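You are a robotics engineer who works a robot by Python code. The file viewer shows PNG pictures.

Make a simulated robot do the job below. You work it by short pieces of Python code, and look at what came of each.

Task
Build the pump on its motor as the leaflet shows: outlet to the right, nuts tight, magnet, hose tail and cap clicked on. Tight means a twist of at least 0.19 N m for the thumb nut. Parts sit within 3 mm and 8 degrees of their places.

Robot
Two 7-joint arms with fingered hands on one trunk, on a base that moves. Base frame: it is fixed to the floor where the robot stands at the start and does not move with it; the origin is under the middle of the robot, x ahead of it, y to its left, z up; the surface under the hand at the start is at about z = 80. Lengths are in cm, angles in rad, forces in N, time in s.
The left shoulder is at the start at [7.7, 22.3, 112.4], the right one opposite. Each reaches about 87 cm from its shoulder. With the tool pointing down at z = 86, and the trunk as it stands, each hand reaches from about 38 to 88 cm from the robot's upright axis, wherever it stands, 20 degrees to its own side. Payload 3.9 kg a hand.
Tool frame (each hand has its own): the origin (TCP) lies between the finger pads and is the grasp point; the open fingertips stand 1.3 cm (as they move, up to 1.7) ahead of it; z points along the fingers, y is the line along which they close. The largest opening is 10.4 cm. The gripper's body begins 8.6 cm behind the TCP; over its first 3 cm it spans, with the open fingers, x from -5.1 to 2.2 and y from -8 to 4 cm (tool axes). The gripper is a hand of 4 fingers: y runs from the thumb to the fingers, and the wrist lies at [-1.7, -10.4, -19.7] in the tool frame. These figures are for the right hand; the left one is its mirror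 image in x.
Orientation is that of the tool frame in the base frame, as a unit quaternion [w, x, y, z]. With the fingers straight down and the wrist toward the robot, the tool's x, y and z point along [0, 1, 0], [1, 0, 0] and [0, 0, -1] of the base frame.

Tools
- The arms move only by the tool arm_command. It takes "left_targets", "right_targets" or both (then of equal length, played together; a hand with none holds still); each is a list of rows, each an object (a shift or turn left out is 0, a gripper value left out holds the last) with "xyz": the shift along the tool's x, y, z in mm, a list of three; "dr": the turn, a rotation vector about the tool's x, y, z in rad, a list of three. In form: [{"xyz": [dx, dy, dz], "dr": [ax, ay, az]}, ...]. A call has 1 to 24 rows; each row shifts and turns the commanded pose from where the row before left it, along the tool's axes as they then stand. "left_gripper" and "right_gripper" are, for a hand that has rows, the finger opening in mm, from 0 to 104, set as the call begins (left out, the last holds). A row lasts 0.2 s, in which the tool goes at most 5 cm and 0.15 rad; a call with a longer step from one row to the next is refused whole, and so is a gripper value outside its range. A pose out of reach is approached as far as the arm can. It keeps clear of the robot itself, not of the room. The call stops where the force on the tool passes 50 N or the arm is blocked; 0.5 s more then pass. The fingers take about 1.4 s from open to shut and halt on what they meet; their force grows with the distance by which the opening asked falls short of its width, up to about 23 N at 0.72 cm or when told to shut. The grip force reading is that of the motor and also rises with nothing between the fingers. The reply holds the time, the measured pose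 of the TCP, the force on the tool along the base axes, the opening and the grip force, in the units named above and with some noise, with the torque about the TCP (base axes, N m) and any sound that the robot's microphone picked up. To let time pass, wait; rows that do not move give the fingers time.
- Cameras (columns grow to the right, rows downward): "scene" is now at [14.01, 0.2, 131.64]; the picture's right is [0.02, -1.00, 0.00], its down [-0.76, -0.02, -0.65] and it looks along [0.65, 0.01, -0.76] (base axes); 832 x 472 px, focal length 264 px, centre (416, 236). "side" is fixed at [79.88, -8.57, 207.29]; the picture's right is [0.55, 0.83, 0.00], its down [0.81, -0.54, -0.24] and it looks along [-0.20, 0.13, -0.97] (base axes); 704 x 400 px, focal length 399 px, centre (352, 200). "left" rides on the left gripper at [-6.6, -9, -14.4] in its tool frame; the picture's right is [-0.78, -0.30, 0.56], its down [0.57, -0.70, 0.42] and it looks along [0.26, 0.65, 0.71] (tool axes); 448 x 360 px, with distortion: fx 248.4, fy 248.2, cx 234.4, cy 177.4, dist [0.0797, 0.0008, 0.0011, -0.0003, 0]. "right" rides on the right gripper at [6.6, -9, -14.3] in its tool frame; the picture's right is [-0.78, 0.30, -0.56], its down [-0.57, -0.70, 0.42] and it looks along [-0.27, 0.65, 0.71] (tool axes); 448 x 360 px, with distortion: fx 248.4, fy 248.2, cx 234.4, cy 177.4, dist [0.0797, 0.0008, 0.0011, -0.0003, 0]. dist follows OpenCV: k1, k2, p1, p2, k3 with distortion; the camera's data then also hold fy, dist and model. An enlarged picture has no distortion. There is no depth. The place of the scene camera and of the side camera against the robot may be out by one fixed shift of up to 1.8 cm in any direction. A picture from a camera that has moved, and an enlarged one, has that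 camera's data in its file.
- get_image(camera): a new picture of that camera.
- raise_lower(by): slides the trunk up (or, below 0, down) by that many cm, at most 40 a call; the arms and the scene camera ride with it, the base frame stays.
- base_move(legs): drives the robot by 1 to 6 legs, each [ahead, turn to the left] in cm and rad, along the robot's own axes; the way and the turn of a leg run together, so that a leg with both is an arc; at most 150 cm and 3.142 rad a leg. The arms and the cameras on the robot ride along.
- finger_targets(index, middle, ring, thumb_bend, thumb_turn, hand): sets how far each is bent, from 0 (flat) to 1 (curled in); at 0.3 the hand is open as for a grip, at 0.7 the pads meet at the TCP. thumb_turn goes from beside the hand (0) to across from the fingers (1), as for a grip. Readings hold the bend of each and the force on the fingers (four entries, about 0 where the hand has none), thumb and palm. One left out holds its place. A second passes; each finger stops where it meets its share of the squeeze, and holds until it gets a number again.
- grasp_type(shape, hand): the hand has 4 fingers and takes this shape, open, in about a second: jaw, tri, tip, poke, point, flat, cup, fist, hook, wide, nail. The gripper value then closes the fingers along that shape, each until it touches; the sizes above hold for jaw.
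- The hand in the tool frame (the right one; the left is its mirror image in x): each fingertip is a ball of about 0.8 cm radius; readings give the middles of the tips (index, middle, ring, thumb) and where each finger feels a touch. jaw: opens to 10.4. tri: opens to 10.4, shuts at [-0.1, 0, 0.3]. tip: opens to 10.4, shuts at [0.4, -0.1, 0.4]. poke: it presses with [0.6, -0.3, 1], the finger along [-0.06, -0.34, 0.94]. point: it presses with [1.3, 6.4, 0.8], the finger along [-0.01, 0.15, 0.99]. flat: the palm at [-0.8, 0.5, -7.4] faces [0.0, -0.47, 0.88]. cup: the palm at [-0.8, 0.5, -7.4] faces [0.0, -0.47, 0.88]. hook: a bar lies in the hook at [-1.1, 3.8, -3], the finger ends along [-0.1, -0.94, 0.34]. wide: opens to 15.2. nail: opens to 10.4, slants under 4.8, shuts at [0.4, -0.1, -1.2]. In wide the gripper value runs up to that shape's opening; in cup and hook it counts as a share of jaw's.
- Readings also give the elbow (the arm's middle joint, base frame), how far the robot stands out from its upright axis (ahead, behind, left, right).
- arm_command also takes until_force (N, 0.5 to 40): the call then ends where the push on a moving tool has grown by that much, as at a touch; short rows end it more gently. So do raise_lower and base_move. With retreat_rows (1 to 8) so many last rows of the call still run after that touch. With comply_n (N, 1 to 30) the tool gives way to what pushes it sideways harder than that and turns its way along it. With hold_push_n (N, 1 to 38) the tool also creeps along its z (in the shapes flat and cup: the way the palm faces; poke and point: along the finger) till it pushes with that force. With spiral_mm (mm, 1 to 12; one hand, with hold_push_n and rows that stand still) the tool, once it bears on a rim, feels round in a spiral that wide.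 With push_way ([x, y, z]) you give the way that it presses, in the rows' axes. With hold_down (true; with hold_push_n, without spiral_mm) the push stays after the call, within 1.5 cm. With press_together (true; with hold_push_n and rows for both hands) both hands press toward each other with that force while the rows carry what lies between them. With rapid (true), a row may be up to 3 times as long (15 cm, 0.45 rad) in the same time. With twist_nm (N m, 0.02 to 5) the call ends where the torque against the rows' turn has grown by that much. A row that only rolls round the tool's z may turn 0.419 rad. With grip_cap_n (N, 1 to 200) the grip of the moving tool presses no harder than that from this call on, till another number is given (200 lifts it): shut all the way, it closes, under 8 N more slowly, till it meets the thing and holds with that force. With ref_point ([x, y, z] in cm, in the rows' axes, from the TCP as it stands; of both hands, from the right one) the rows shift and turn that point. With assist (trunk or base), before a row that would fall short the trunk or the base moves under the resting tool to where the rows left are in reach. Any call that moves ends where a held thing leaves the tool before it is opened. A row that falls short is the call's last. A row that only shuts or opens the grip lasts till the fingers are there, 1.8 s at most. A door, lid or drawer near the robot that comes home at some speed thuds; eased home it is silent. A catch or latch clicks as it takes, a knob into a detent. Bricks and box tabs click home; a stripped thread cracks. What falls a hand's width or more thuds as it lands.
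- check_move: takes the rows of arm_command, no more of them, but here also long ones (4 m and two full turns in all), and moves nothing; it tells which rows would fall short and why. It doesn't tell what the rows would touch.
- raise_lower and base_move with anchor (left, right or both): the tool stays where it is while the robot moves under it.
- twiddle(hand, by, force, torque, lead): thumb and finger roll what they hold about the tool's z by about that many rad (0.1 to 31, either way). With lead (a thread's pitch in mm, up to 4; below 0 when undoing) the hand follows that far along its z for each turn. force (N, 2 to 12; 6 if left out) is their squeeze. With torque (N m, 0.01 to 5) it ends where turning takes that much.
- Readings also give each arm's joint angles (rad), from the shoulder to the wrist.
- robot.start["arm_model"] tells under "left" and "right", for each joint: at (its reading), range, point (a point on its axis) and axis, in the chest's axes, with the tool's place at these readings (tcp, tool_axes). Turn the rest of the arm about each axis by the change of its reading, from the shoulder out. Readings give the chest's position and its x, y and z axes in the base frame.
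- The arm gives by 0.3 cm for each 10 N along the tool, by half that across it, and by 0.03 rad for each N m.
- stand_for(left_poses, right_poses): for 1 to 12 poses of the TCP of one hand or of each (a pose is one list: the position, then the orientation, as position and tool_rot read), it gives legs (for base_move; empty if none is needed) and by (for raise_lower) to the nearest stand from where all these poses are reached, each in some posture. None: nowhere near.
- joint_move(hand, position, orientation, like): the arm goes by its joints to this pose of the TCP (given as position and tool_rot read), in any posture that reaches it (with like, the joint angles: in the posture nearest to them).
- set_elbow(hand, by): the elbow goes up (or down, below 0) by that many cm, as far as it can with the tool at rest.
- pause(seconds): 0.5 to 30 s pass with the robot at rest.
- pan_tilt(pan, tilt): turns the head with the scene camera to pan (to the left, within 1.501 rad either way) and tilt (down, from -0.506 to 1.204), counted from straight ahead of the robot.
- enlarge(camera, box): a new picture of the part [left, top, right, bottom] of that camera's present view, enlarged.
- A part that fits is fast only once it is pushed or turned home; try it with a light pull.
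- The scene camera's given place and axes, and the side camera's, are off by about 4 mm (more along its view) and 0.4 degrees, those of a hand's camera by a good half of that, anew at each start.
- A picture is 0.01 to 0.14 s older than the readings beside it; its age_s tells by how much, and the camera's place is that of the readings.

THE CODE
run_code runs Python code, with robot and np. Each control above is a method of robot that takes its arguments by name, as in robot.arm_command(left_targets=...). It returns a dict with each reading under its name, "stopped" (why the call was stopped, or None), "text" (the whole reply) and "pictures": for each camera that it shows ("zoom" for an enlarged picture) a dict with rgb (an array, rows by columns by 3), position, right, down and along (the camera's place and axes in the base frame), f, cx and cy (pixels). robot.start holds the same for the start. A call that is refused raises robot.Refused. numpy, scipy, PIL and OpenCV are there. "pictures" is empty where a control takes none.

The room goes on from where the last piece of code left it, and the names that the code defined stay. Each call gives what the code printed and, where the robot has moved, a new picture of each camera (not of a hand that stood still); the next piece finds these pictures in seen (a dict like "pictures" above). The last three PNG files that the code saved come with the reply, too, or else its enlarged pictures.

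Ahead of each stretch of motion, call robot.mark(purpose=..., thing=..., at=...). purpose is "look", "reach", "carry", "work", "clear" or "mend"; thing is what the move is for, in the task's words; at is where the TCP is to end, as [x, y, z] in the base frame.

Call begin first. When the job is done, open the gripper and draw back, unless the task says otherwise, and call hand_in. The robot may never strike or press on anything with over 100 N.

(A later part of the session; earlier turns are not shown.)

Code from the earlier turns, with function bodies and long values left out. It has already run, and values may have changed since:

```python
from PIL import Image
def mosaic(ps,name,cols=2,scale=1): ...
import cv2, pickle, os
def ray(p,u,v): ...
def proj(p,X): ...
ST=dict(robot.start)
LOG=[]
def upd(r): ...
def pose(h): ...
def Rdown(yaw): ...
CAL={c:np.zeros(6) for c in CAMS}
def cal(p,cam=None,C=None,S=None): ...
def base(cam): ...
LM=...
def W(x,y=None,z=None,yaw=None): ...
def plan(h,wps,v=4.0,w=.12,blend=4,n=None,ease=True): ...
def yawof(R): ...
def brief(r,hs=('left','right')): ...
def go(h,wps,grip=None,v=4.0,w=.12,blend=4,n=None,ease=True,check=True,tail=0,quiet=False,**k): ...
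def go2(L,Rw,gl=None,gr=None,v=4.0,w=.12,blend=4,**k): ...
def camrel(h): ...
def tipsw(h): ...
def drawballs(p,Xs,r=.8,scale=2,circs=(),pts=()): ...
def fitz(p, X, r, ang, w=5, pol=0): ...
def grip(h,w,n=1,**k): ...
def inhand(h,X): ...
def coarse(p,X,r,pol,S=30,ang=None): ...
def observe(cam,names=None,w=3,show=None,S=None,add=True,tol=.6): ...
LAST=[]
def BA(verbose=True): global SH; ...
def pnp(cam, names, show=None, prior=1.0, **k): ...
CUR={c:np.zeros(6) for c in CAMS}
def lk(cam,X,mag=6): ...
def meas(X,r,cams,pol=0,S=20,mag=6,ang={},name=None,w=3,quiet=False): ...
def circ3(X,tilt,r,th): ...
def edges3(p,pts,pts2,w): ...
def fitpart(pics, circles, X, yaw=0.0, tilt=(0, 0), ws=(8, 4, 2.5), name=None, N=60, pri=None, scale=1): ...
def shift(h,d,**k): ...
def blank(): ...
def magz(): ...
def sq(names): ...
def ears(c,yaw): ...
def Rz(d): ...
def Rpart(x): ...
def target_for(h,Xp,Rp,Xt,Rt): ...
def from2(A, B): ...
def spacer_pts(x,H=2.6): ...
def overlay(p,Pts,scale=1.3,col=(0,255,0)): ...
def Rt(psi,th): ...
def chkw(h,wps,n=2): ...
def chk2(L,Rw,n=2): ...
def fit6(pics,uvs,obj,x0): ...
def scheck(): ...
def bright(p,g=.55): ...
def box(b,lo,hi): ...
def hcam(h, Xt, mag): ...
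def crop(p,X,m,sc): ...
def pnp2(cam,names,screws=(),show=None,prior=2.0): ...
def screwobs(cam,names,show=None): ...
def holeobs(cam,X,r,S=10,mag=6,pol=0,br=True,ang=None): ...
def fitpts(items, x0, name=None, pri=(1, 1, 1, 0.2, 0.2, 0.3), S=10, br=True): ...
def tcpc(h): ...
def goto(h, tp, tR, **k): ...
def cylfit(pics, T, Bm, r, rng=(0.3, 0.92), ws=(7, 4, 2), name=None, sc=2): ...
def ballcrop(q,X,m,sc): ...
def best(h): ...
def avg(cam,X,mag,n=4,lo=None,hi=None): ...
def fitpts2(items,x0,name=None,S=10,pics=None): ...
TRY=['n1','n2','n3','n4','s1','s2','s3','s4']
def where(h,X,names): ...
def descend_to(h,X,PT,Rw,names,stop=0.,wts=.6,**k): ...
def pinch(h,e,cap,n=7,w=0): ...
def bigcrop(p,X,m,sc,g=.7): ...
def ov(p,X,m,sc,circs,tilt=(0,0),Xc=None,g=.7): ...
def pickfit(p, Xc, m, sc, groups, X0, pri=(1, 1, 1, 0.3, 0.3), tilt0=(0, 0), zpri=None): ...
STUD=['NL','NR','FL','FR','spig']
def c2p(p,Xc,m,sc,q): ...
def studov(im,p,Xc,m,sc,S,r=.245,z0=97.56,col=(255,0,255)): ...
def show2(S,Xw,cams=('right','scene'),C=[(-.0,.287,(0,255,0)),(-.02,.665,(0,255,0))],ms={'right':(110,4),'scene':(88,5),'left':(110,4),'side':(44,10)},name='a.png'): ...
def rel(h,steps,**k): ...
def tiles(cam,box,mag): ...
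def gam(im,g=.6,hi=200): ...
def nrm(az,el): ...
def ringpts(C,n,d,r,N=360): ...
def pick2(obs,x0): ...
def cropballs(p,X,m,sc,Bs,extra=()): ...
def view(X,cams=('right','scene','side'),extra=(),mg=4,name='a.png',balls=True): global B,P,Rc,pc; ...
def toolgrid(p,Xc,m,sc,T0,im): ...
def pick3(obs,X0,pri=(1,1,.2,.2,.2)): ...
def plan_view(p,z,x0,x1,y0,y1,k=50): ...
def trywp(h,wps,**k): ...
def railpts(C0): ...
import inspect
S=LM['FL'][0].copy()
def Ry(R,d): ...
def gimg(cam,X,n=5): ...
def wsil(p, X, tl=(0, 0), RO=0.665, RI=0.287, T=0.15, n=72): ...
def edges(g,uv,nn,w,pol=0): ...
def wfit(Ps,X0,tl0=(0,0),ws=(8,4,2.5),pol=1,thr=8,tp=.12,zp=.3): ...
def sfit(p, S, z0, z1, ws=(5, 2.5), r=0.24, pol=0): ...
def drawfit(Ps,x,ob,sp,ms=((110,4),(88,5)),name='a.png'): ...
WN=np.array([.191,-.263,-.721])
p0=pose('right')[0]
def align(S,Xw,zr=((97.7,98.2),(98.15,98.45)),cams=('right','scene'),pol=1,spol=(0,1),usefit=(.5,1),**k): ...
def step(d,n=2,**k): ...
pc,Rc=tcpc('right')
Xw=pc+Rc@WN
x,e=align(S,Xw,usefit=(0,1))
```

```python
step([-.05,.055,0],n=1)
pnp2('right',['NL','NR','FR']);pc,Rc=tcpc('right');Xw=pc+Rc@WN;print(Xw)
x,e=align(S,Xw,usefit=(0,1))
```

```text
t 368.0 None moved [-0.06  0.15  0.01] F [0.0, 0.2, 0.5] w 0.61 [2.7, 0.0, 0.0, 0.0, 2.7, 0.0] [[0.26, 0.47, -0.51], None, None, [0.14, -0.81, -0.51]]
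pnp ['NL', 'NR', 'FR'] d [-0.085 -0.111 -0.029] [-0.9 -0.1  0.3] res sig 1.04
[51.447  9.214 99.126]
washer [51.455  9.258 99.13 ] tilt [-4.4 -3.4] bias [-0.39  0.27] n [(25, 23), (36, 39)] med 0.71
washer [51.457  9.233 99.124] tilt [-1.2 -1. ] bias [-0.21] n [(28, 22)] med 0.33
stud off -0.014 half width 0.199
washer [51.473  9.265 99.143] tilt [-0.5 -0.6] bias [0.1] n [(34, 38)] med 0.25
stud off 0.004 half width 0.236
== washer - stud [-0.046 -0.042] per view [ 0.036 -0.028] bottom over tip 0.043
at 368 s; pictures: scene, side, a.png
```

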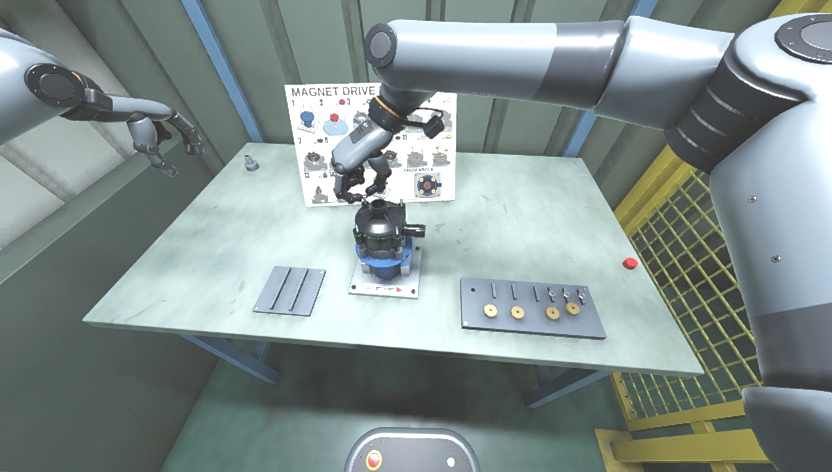

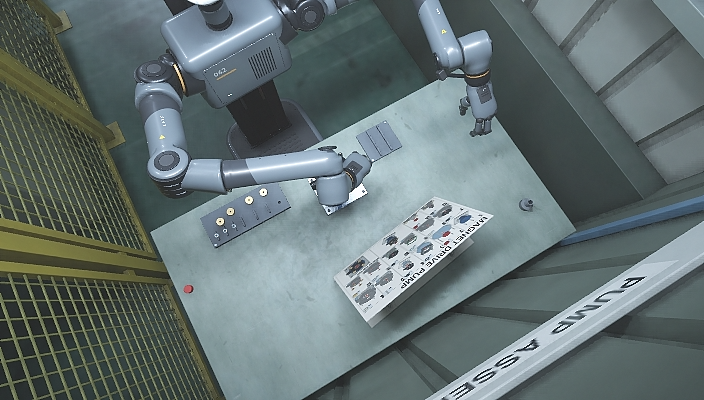

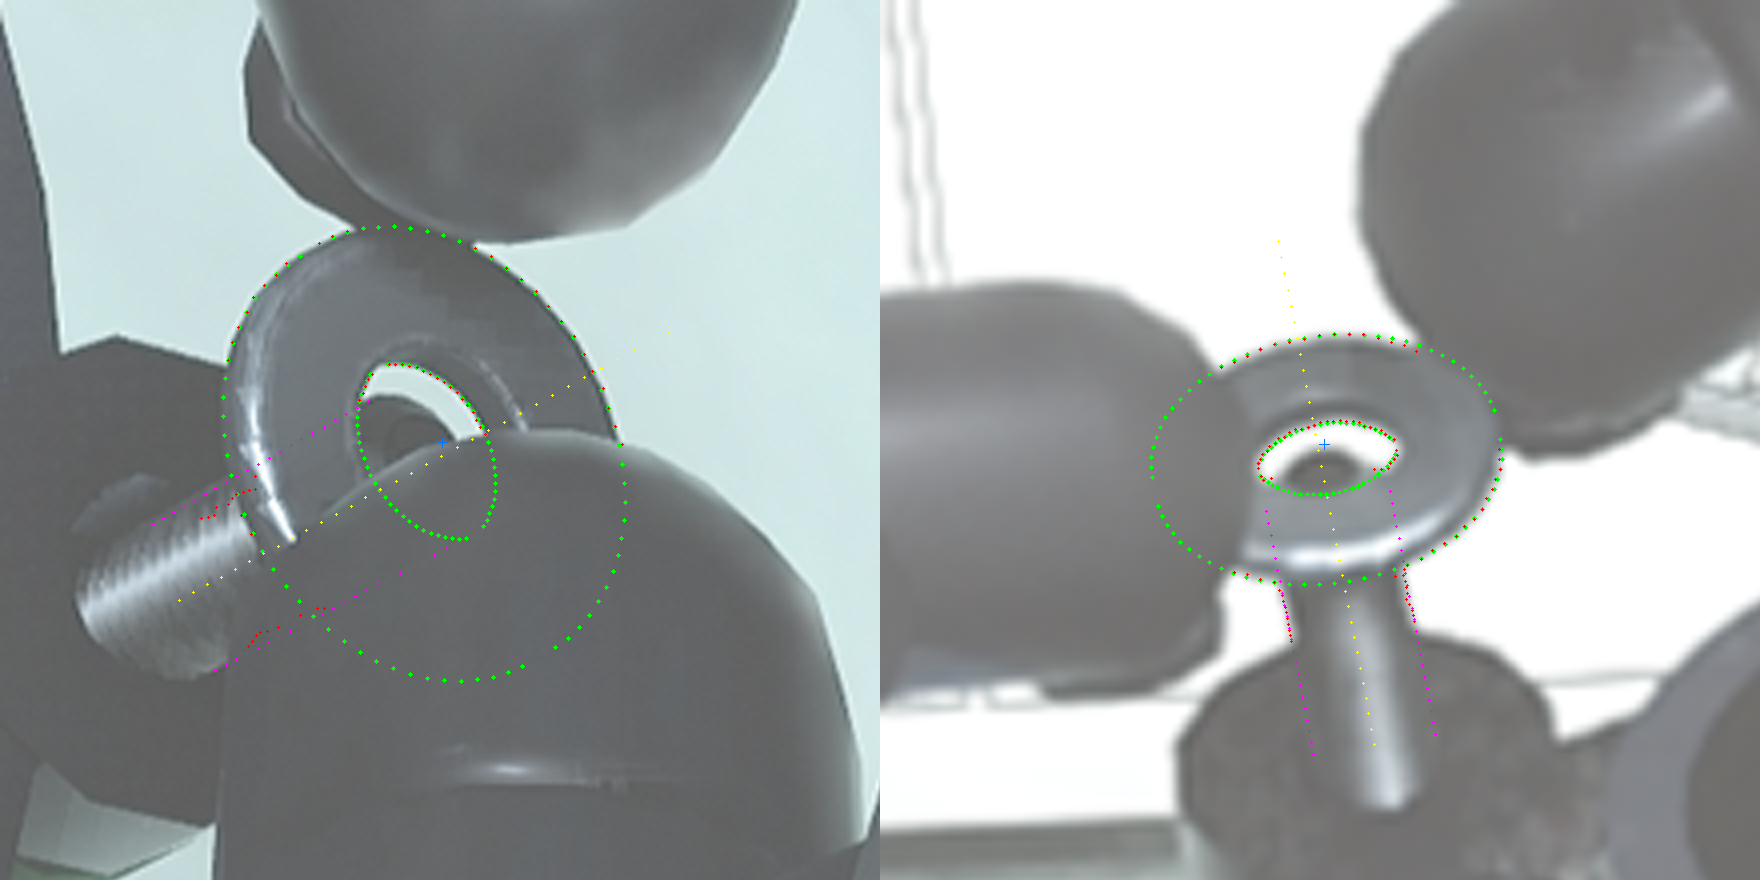

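```python
def trunk(by,**k):
    p0=pose('right')[0];r=upd(robot.raise_lower(by=by,**k));print('t',r['clock'],r['stopped'],'moved',pose('right')[0]-p0,'F',ST['right_wrist_force'],'w',ST['right_grip_width'],ST['right_finger forces'],r.get('right_touch'),ST['chest position']);return r
trunk(-.16)
pnp2('right',['NL','NR','FR']);pc,Rc=tcpc('right');Xw=pc+Rc@WN;print(Xw)
x,e=align(S,Xw,usefit=(0,1),zr=((97.7,98.2),(98.1,98.3)))
```

```text
t 368.6 None moved [ 0.04  0.01 -0.12] F [-0.4, 1.0, -0.5] w 0.61 [2.7, 0.1, 0.0, 0.0, 2.8, 0.0] [[0.32, 0.49, -0.5], None, None, [0.16, -0.79, -0.49]] [0.01, 0.07, 112.34]
pnp ['NL', 'NR', 'FR'] d [-0.078 -0.003 -0.038] [-2.2 -1.1 -0. ] res sig 1.72
[51.486  9.251 98.953]
washer [51.492  9.263 98.966] tilt [-1.4 -1.3] bias [-0.01  0.08] n [(27, 12), (36, 16)] med 0.59
washer [51.492  9.255 98.966] tilt [-0.9 -1. ] bias [-0.09] n [(27, 12)] med 0.28
stud off 0.027 half width 0.230
washer [51.494  9.288 98.974] tilt [-0.8 -1.1] bias [0.22] n [(34, 13)] med 0.34
stud off 0.002 half width 0.234
== washer - stud [-0.009 -0.013] per view [ 0.006 -0.01 ] bottom over tip -0.120
at 369 s; pictures: scene, side, a.png
```

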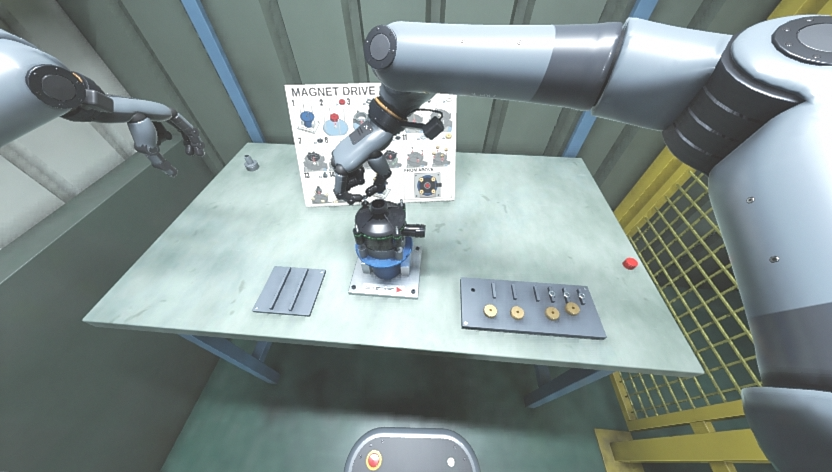

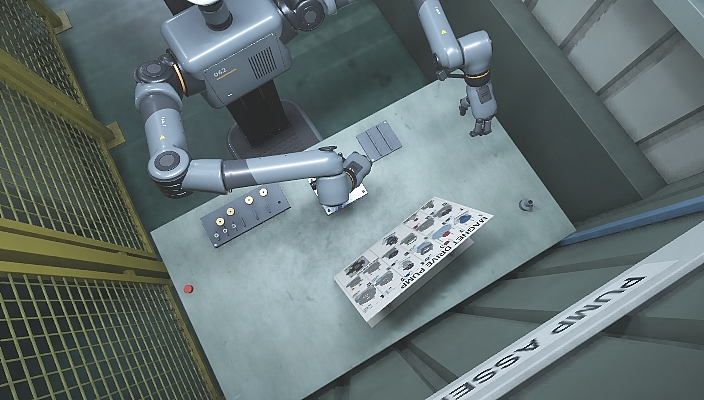

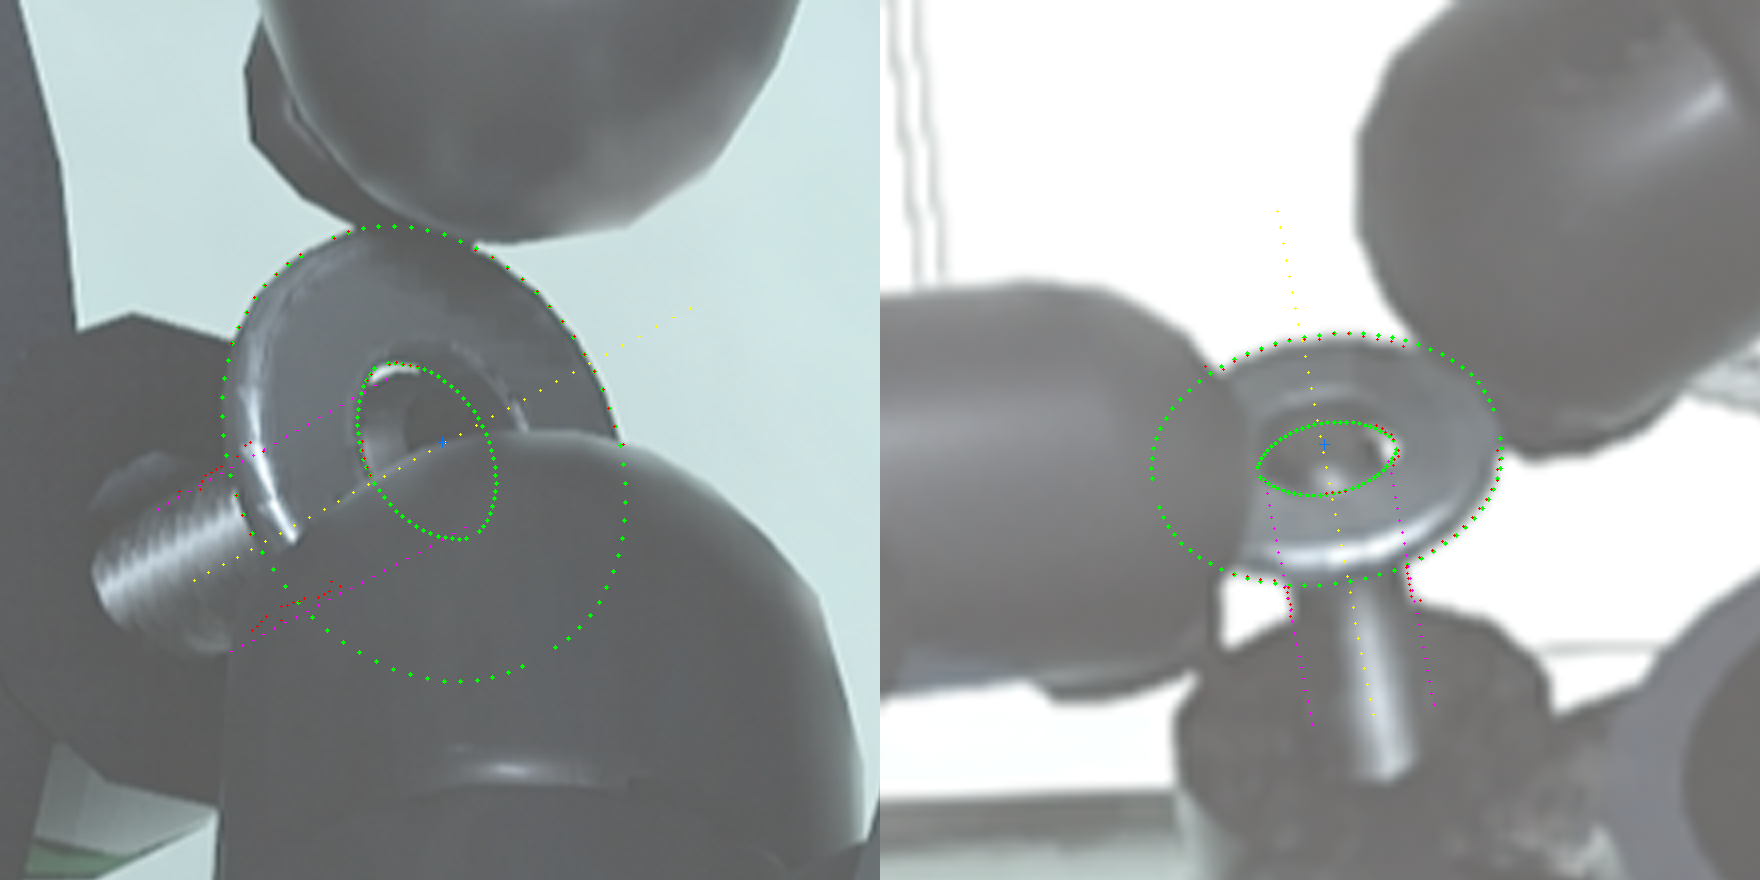

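```python
step([0,0,-.45],n=3)
pc,Rc=tcpc('right');Xw=pc+Rc@WN;print(Xw)
P=show2(S,Xw,name='b.png')
```

```text
t 369.5 None moved [-0.05 -0.17 -0.5 ] F [-0.5, 0.7, 0.0] w 0.61 [2.7, 0.0, 0.0, 0.0, 2.7, 0.0] [[0.33, 0.54, -0.5], None, None, [0.2, -0.76, -0.56]]
[51.441  9.086 98.38 ]
at 370 s; pictures: scene, right, side, b.png
```

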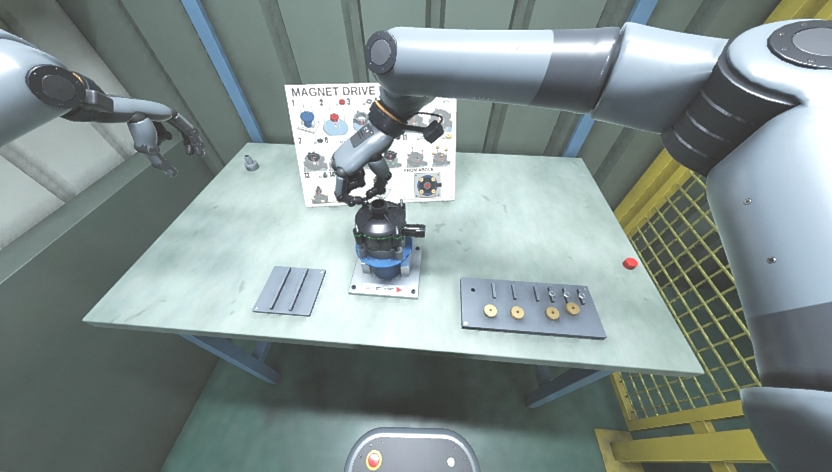

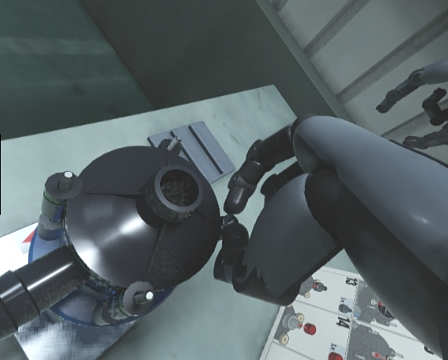

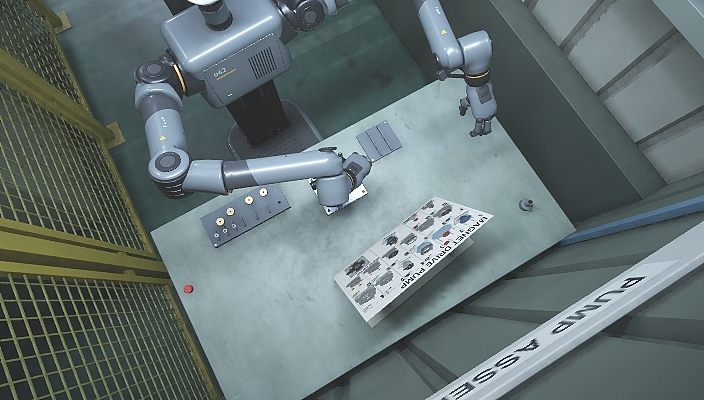

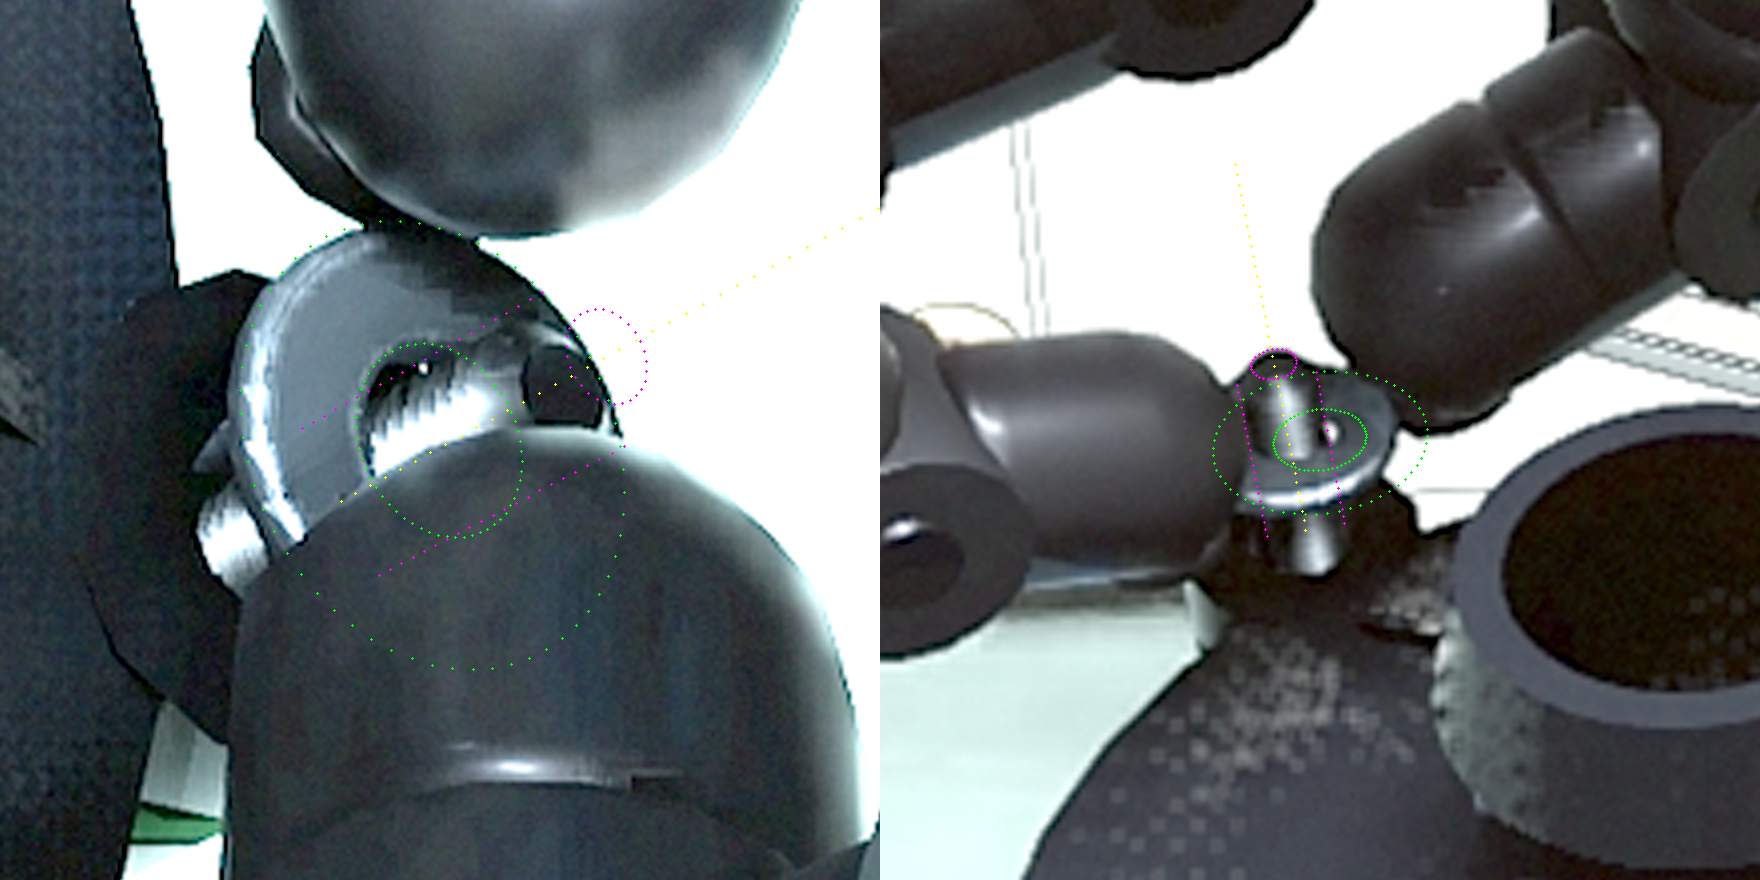

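```python
robot.mark(purpose='clear',thing='steel washer',at=[51.8,9.5,103.5])
r=rel('right',[[0,0,0],[0,0,0],[0,0,.5],[0,0,1.5],[0,0,2.2],[0,0,1.3],[0,0,.4]],grip=15)
Xs=np.array([S[0],S[1],97.68])
P=show2(S,Xs,name='b.png')
```

```text
t 372.1 stopped None ["right joints allow a turn about the tool's z of: [1.92, -1.047]"] chest [-0.04, -0.01, 112.16]
right [ 51.76   9.52 103.93] yaw 112.26 z-ax [-0.006  0.021] F [1.3, -0.6, 0.3] M [-0.01, -0.04, -0.02] w 1.46 gf 0.0 [0.0, 0.0, 0.0, 0.1, 0.0, 0.1]
   tips [[0.79, 1.44, -1.08], [-1.16, -0.41, -4.61], [-2.97, -0.67, -5.37], [-0.07, -1.68, -1.29]] bend [0.73, 0.93, 0.95, 0.5, 1.0] q [1.83, 0.7, -1.4, 1.47, 2.43, -1.15, -0.92] []
at 372 s; pictures: scene, right, side, b.png
```

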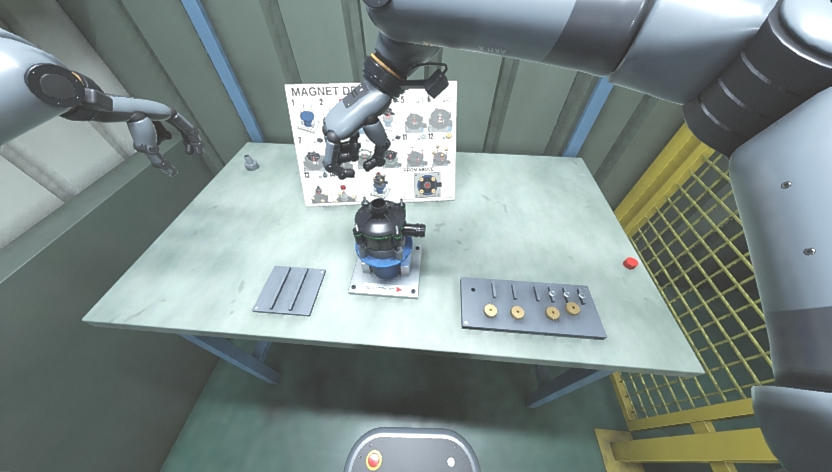

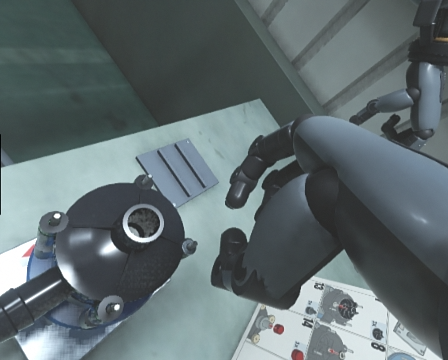

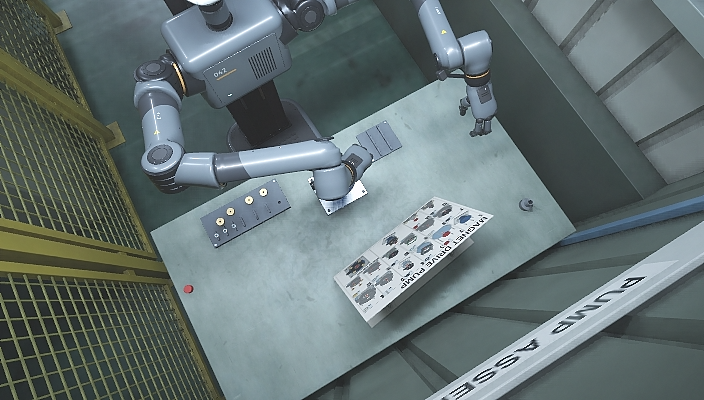

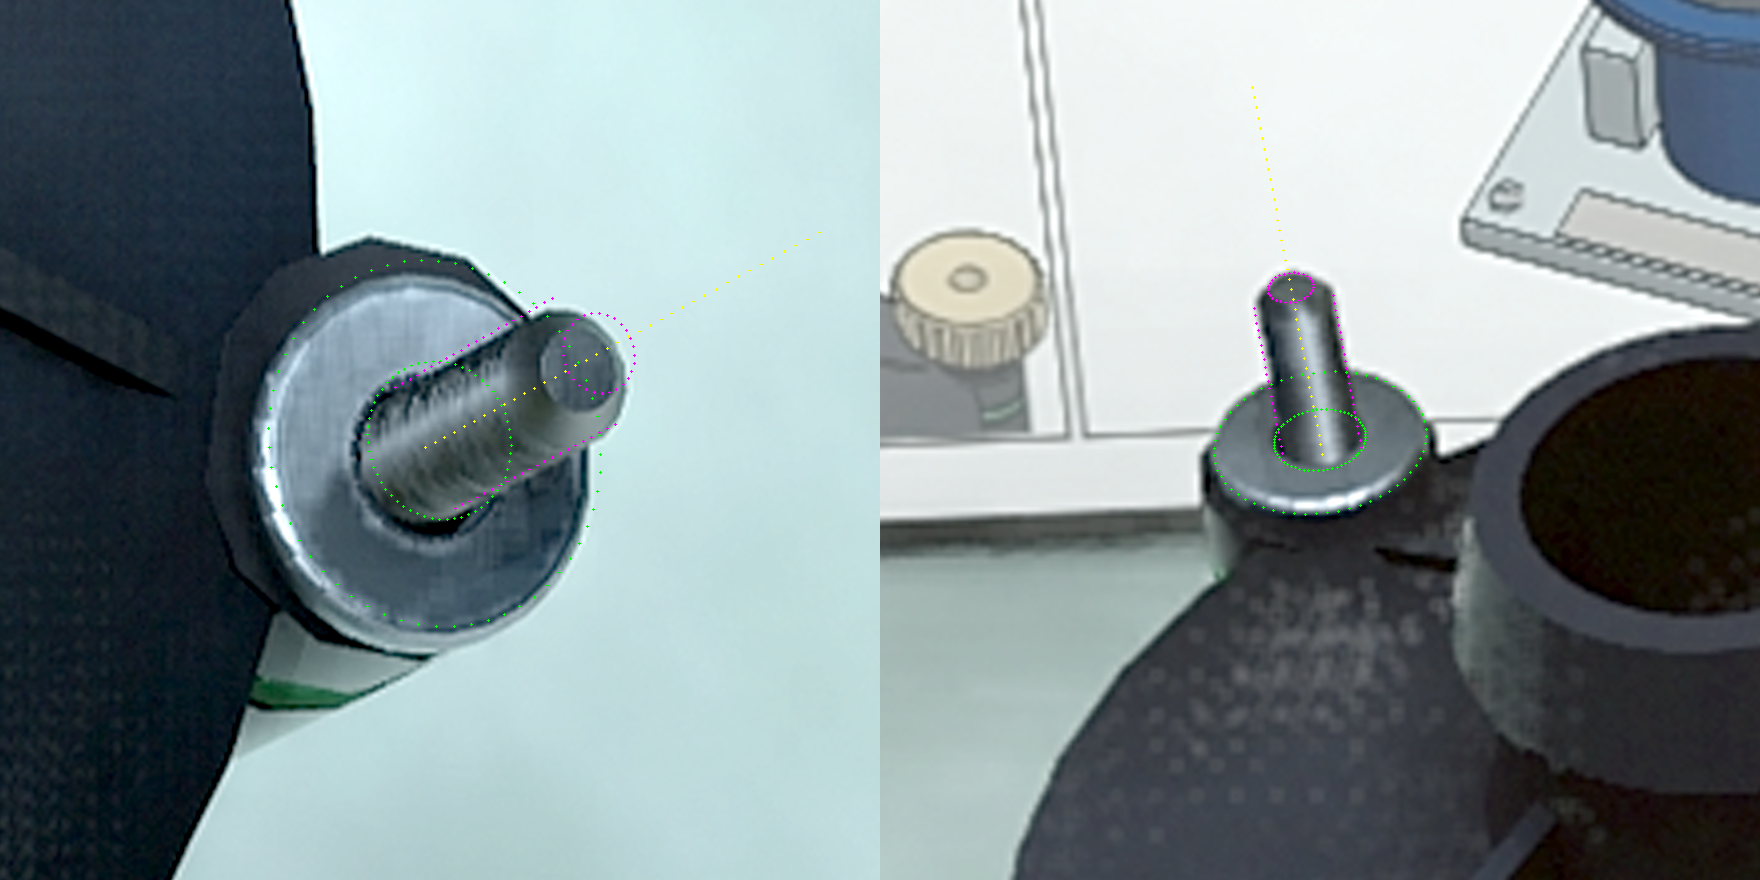

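```python
print(type(LOG),len(LOG),type(LOG[-1]))
def g(l,k): return l.get(k) if isinstance(l,dict) else None
for i,l in enumerate(LOG):
    if isinstance(l,dict) and l.get('right_position') is not None and abs(l['right_position'][0]-41.3)<1.5 and abs(l['right_position'][1]+25.5)<1.5 or (isinstance(l,dict) and l.get('right_position') is not None and abs(l['right_position'][0]-44.2)<1 and abs(l['right_position'][1]-2.9)<1 and 99<l['right_position'][2]<101):
        print(i,l.get('clock'),l['right_position'],l.get('right_grip_width'),l.get('right_finger forces'),l.get('right_fingertips')[0],l.get('right_fingertips')[3],l.get('right_touch'),l.get('right_wrist_force'))
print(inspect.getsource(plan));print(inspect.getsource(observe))
blank()
```

```text
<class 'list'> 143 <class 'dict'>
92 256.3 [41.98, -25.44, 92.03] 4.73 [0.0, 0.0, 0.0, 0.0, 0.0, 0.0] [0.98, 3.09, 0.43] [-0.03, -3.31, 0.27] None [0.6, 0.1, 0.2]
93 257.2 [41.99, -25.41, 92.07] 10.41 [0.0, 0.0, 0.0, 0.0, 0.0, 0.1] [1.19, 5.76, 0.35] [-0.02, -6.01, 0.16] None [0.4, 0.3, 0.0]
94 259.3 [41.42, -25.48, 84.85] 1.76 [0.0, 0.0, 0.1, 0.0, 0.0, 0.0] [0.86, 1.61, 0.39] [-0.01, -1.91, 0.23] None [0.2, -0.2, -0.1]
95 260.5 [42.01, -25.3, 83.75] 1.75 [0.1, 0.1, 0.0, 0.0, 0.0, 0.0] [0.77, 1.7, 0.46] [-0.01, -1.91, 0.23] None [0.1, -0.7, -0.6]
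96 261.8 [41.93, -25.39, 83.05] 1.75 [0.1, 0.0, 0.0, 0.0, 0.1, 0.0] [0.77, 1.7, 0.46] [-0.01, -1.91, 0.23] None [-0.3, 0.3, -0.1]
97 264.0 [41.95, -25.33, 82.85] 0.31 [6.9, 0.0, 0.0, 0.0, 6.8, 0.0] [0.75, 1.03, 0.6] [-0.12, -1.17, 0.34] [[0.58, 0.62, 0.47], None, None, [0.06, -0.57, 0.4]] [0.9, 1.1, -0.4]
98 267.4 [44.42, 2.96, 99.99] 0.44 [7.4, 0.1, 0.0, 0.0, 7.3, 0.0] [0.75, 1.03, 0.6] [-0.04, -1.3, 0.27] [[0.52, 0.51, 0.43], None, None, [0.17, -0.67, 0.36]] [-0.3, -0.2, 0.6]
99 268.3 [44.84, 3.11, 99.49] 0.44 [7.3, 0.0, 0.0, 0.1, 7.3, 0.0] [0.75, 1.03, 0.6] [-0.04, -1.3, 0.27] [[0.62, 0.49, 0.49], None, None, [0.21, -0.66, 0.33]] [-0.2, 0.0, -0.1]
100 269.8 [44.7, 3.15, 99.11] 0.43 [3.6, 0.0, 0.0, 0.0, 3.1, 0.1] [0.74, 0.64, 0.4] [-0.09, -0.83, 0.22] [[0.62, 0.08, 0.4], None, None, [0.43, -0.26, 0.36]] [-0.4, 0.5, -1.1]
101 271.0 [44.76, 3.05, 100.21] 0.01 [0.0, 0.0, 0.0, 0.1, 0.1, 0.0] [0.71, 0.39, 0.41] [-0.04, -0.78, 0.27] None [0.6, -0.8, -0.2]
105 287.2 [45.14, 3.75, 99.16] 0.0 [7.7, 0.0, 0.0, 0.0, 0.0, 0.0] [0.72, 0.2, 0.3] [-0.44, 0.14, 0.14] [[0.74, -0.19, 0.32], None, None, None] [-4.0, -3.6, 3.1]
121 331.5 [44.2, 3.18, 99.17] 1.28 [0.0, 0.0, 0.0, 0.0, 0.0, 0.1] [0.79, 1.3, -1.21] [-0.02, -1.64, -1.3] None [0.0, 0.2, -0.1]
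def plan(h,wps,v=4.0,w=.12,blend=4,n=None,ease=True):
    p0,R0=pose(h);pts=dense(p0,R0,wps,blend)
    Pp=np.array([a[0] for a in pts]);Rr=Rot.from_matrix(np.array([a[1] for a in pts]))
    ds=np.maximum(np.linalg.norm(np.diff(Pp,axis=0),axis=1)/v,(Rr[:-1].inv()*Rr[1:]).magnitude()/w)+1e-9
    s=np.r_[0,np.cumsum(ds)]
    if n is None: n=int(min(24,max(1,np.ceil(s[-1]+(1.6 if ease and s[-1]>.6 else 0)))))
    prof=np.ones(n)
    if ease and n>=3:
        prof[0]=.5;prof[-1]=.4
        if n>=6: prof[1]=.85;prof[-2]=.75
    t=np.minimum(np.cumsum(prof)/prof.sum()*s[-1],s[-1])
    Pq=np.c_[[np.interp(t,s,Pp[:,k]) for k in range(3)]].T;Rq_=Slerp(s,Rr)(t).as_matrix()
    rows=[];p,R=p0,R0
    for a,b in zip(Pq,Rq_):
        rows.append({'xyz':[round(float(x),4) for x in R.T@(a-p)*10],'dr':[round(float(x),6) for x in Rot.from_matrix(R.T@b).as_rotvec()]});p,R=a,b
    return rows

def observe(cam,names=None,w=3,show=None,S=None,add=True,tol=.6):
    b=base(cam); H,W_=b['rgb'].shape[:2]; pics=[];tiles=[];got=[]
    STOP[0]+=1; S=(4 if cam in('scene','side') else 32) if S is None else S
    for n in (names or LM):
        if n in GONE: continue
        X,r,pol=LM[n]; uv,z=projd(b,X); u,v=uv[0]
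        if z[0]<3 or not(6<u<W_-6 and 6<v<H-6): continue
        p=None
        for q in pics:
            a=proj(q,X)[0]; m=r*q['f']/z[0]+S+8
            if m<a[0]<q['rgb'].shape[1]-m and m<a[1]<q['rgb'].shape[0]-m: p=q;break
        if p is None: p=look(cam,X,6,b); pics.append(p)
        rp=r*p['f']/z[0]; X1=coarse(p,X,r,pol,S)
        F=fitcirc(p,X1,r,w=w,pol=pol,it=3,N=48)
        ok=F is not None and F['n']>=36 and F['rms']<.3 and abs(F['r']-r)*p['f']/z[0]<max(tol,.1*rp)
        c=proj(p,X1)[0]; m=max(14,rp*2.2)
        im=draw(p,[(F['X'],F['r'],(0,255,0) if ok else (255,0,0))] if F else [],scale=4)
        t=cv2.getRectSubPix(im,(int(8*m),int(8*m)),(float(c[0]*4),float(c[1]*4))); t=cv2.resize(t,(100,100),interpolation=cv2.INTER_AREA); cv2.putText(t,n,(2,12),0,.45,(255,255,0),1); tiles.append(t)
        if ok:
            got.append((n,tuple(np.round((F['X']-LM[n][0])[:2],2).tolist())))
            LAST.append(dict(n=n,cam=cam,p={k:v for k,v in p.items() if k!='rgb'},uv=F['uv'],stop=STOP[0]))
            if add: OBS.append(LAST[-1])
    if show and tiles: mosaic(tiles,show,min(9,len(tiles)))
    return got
at 372 s; pictures: z.png
```

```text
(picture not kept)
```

```python
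PT=np.array([.29,-.16,.38]);RS=Rdown(102);BI=np.array([.25,.1,.07])
Xs=LM['s2'][0]-[0,0,.075]
ph=Xs-RS@PT+BI+[0,0,1.7]
robot.mark(purpose='reach',thing='steel washer',at=(ph-[0,0,1.7]).round(1).tolist())
p,R=pose('right')
wps=[W([50,-4,103.5],Rdown(109)),W([44,-22,97],Rdown(104)),W(ph+[0,0,4],RS),W(ph,RS)]
print(trywp('right',wps,v=4.5))
r=upd(robot.grasp_type(shape='tip',hand='right'))
r=go('right',wps,grip=14.5,v=4.5,tail=1)
a_,b_=where('right',Xs,TRY)
view(Xs,cams=('right','scene'))
```

```text
(13, 'every row is in reach')
t 376.4 stopped None ["right joints allow a turn about the tool's z of: [0.873, -2.443]"] chest [-0.12, 0.05, 112.37]
right [ 41.79 -28.3   84.57] yaw 102.17 z-ax [ 0.    -0.004] F [0.3, -0.1, 0.3] M [-0.02, -0.02, 0.01] w 1.53 gf 0.0 [0.0, 0.0, 0.1, 0.0, 0.1, 0.0]
   tips [[0.83, 1.42, 0.39], [-1.04, -0.3, -4.61], [-2.97, -0.67, -5.37], [0.01, -1.63, 0.23]] bend [0.65, 0.93, 0.95, 0.64, 1.0] q [1.37, 1.7, -1.63, 2.07, 2.37, -1.03, -1.5] []
pnp ['n1', 'n2', 'n3', 'n4', 's2', 's3', 's4'] d [-0.022 -0.187  0.022] [-2.5 -0.5  0.9] res sig 5.99
in tool: cam [ 0.401 -0.174  1.978] read [ 0.676 -0.114  1.917]
at 376 s; pictures: scene, right, side, a.png
```

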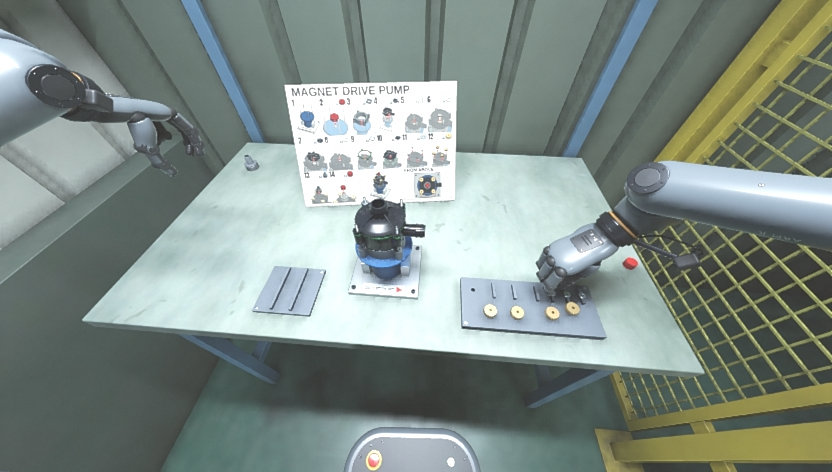

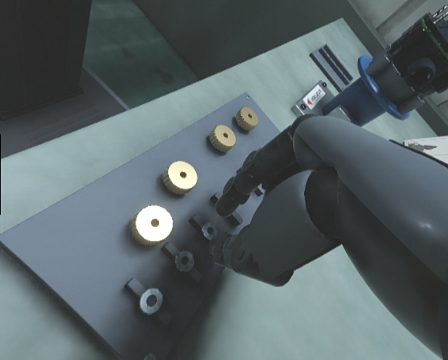

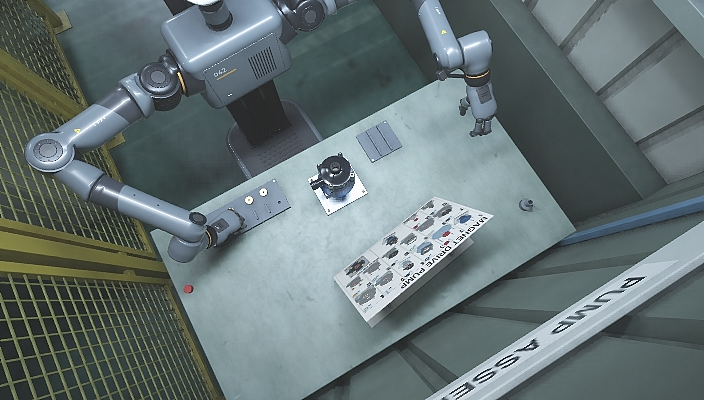

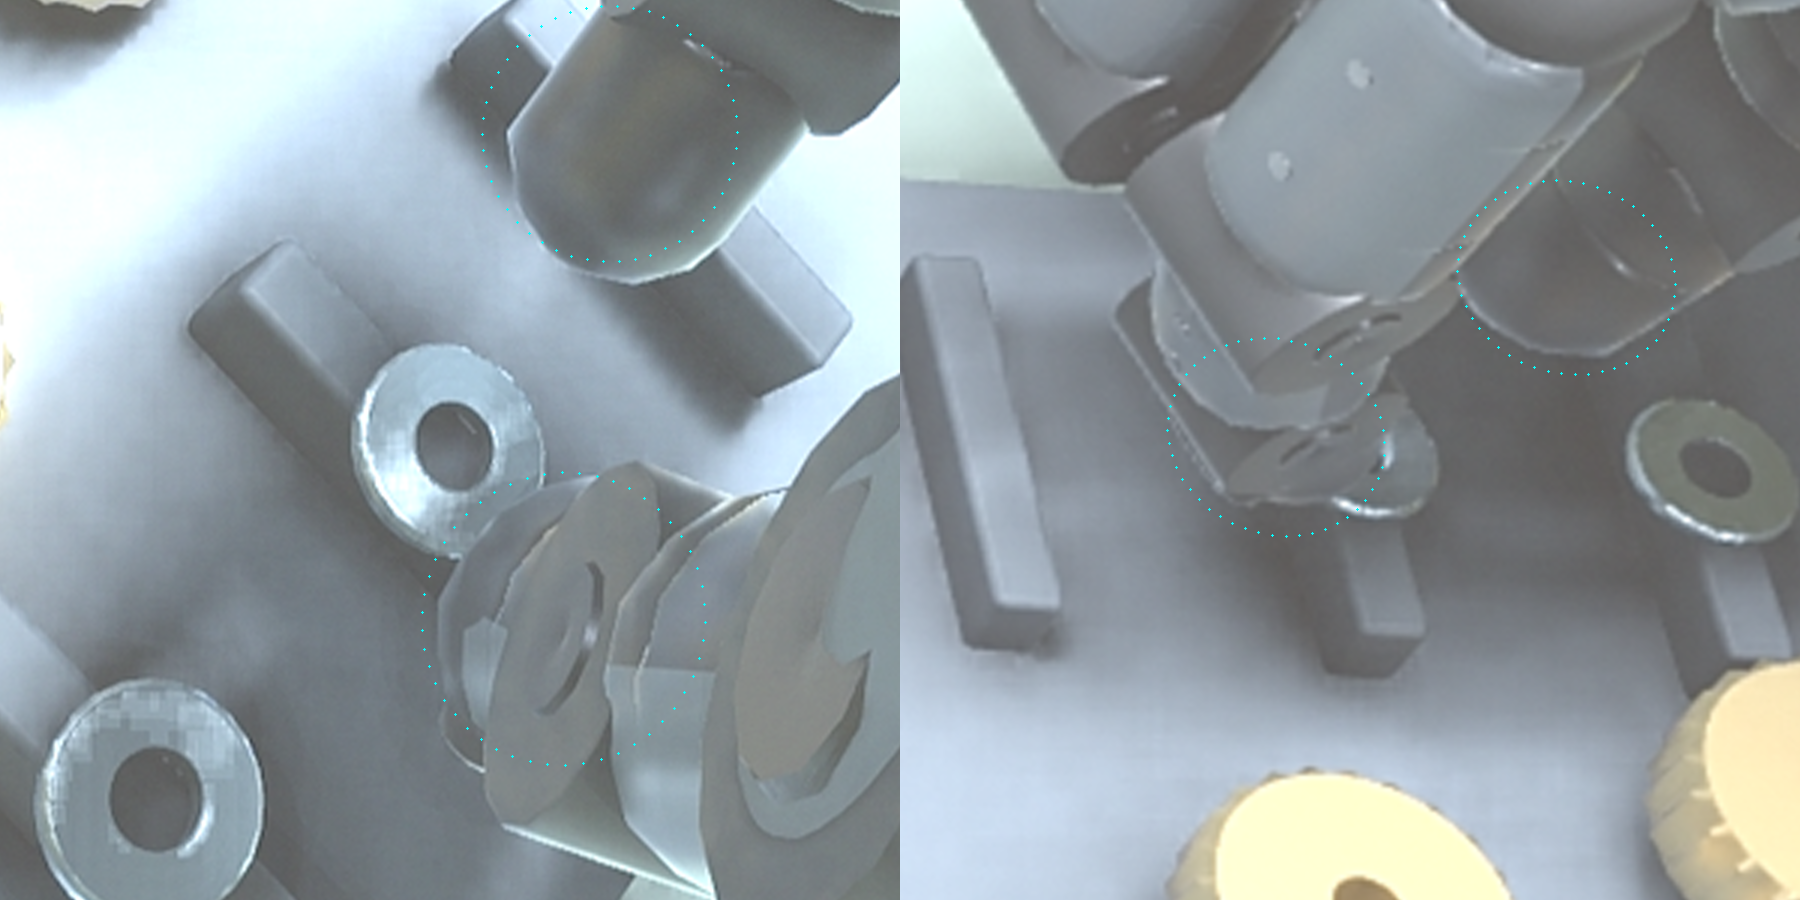

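```python
print({k:v for k,v in ST.items() if 'elbow' in k or 'stands' in k})
ps=base('scene');pd=base('side')
def onz(p,u,v,z):
    o,d=ray(p,u,v);return o+d*(z-o[2])/d[2]
# fence foot on the floor as the scene camera sees it
for uv in [(596,430),(622,445),(640,410)]: print(onz(ps,*uv,0))
for uv in [(108,150),(75,85),(95,178)]: print(onz(pd,*uv,0))
Image.fromarray(ps['rgb']).resize((1664,944),Image.LANCZOS).save('s.png')
Image.fromarray(pd['rgb']).resize((1408,800),Image.LANCZOS).save('t.png')
```

```text
{'left_elbow': [13.28, 50.43, 114.75], 'right_elbow': [16.56, -49.21, 120.81], 'stands out': [64.9, 23.5, 57.0, 56.7]}
[ 25.352 -73.667   0.   ]
[ 20.749 -81.839   0.   ]
[ 32.518 -95.08    0.   ]
[-60.04  -77.962   0.   ]
[-106.775  -76.753    0.   ]
[-49.185 -90.733   0.   ]
at 376 s; pictures: s.png, t.png
```

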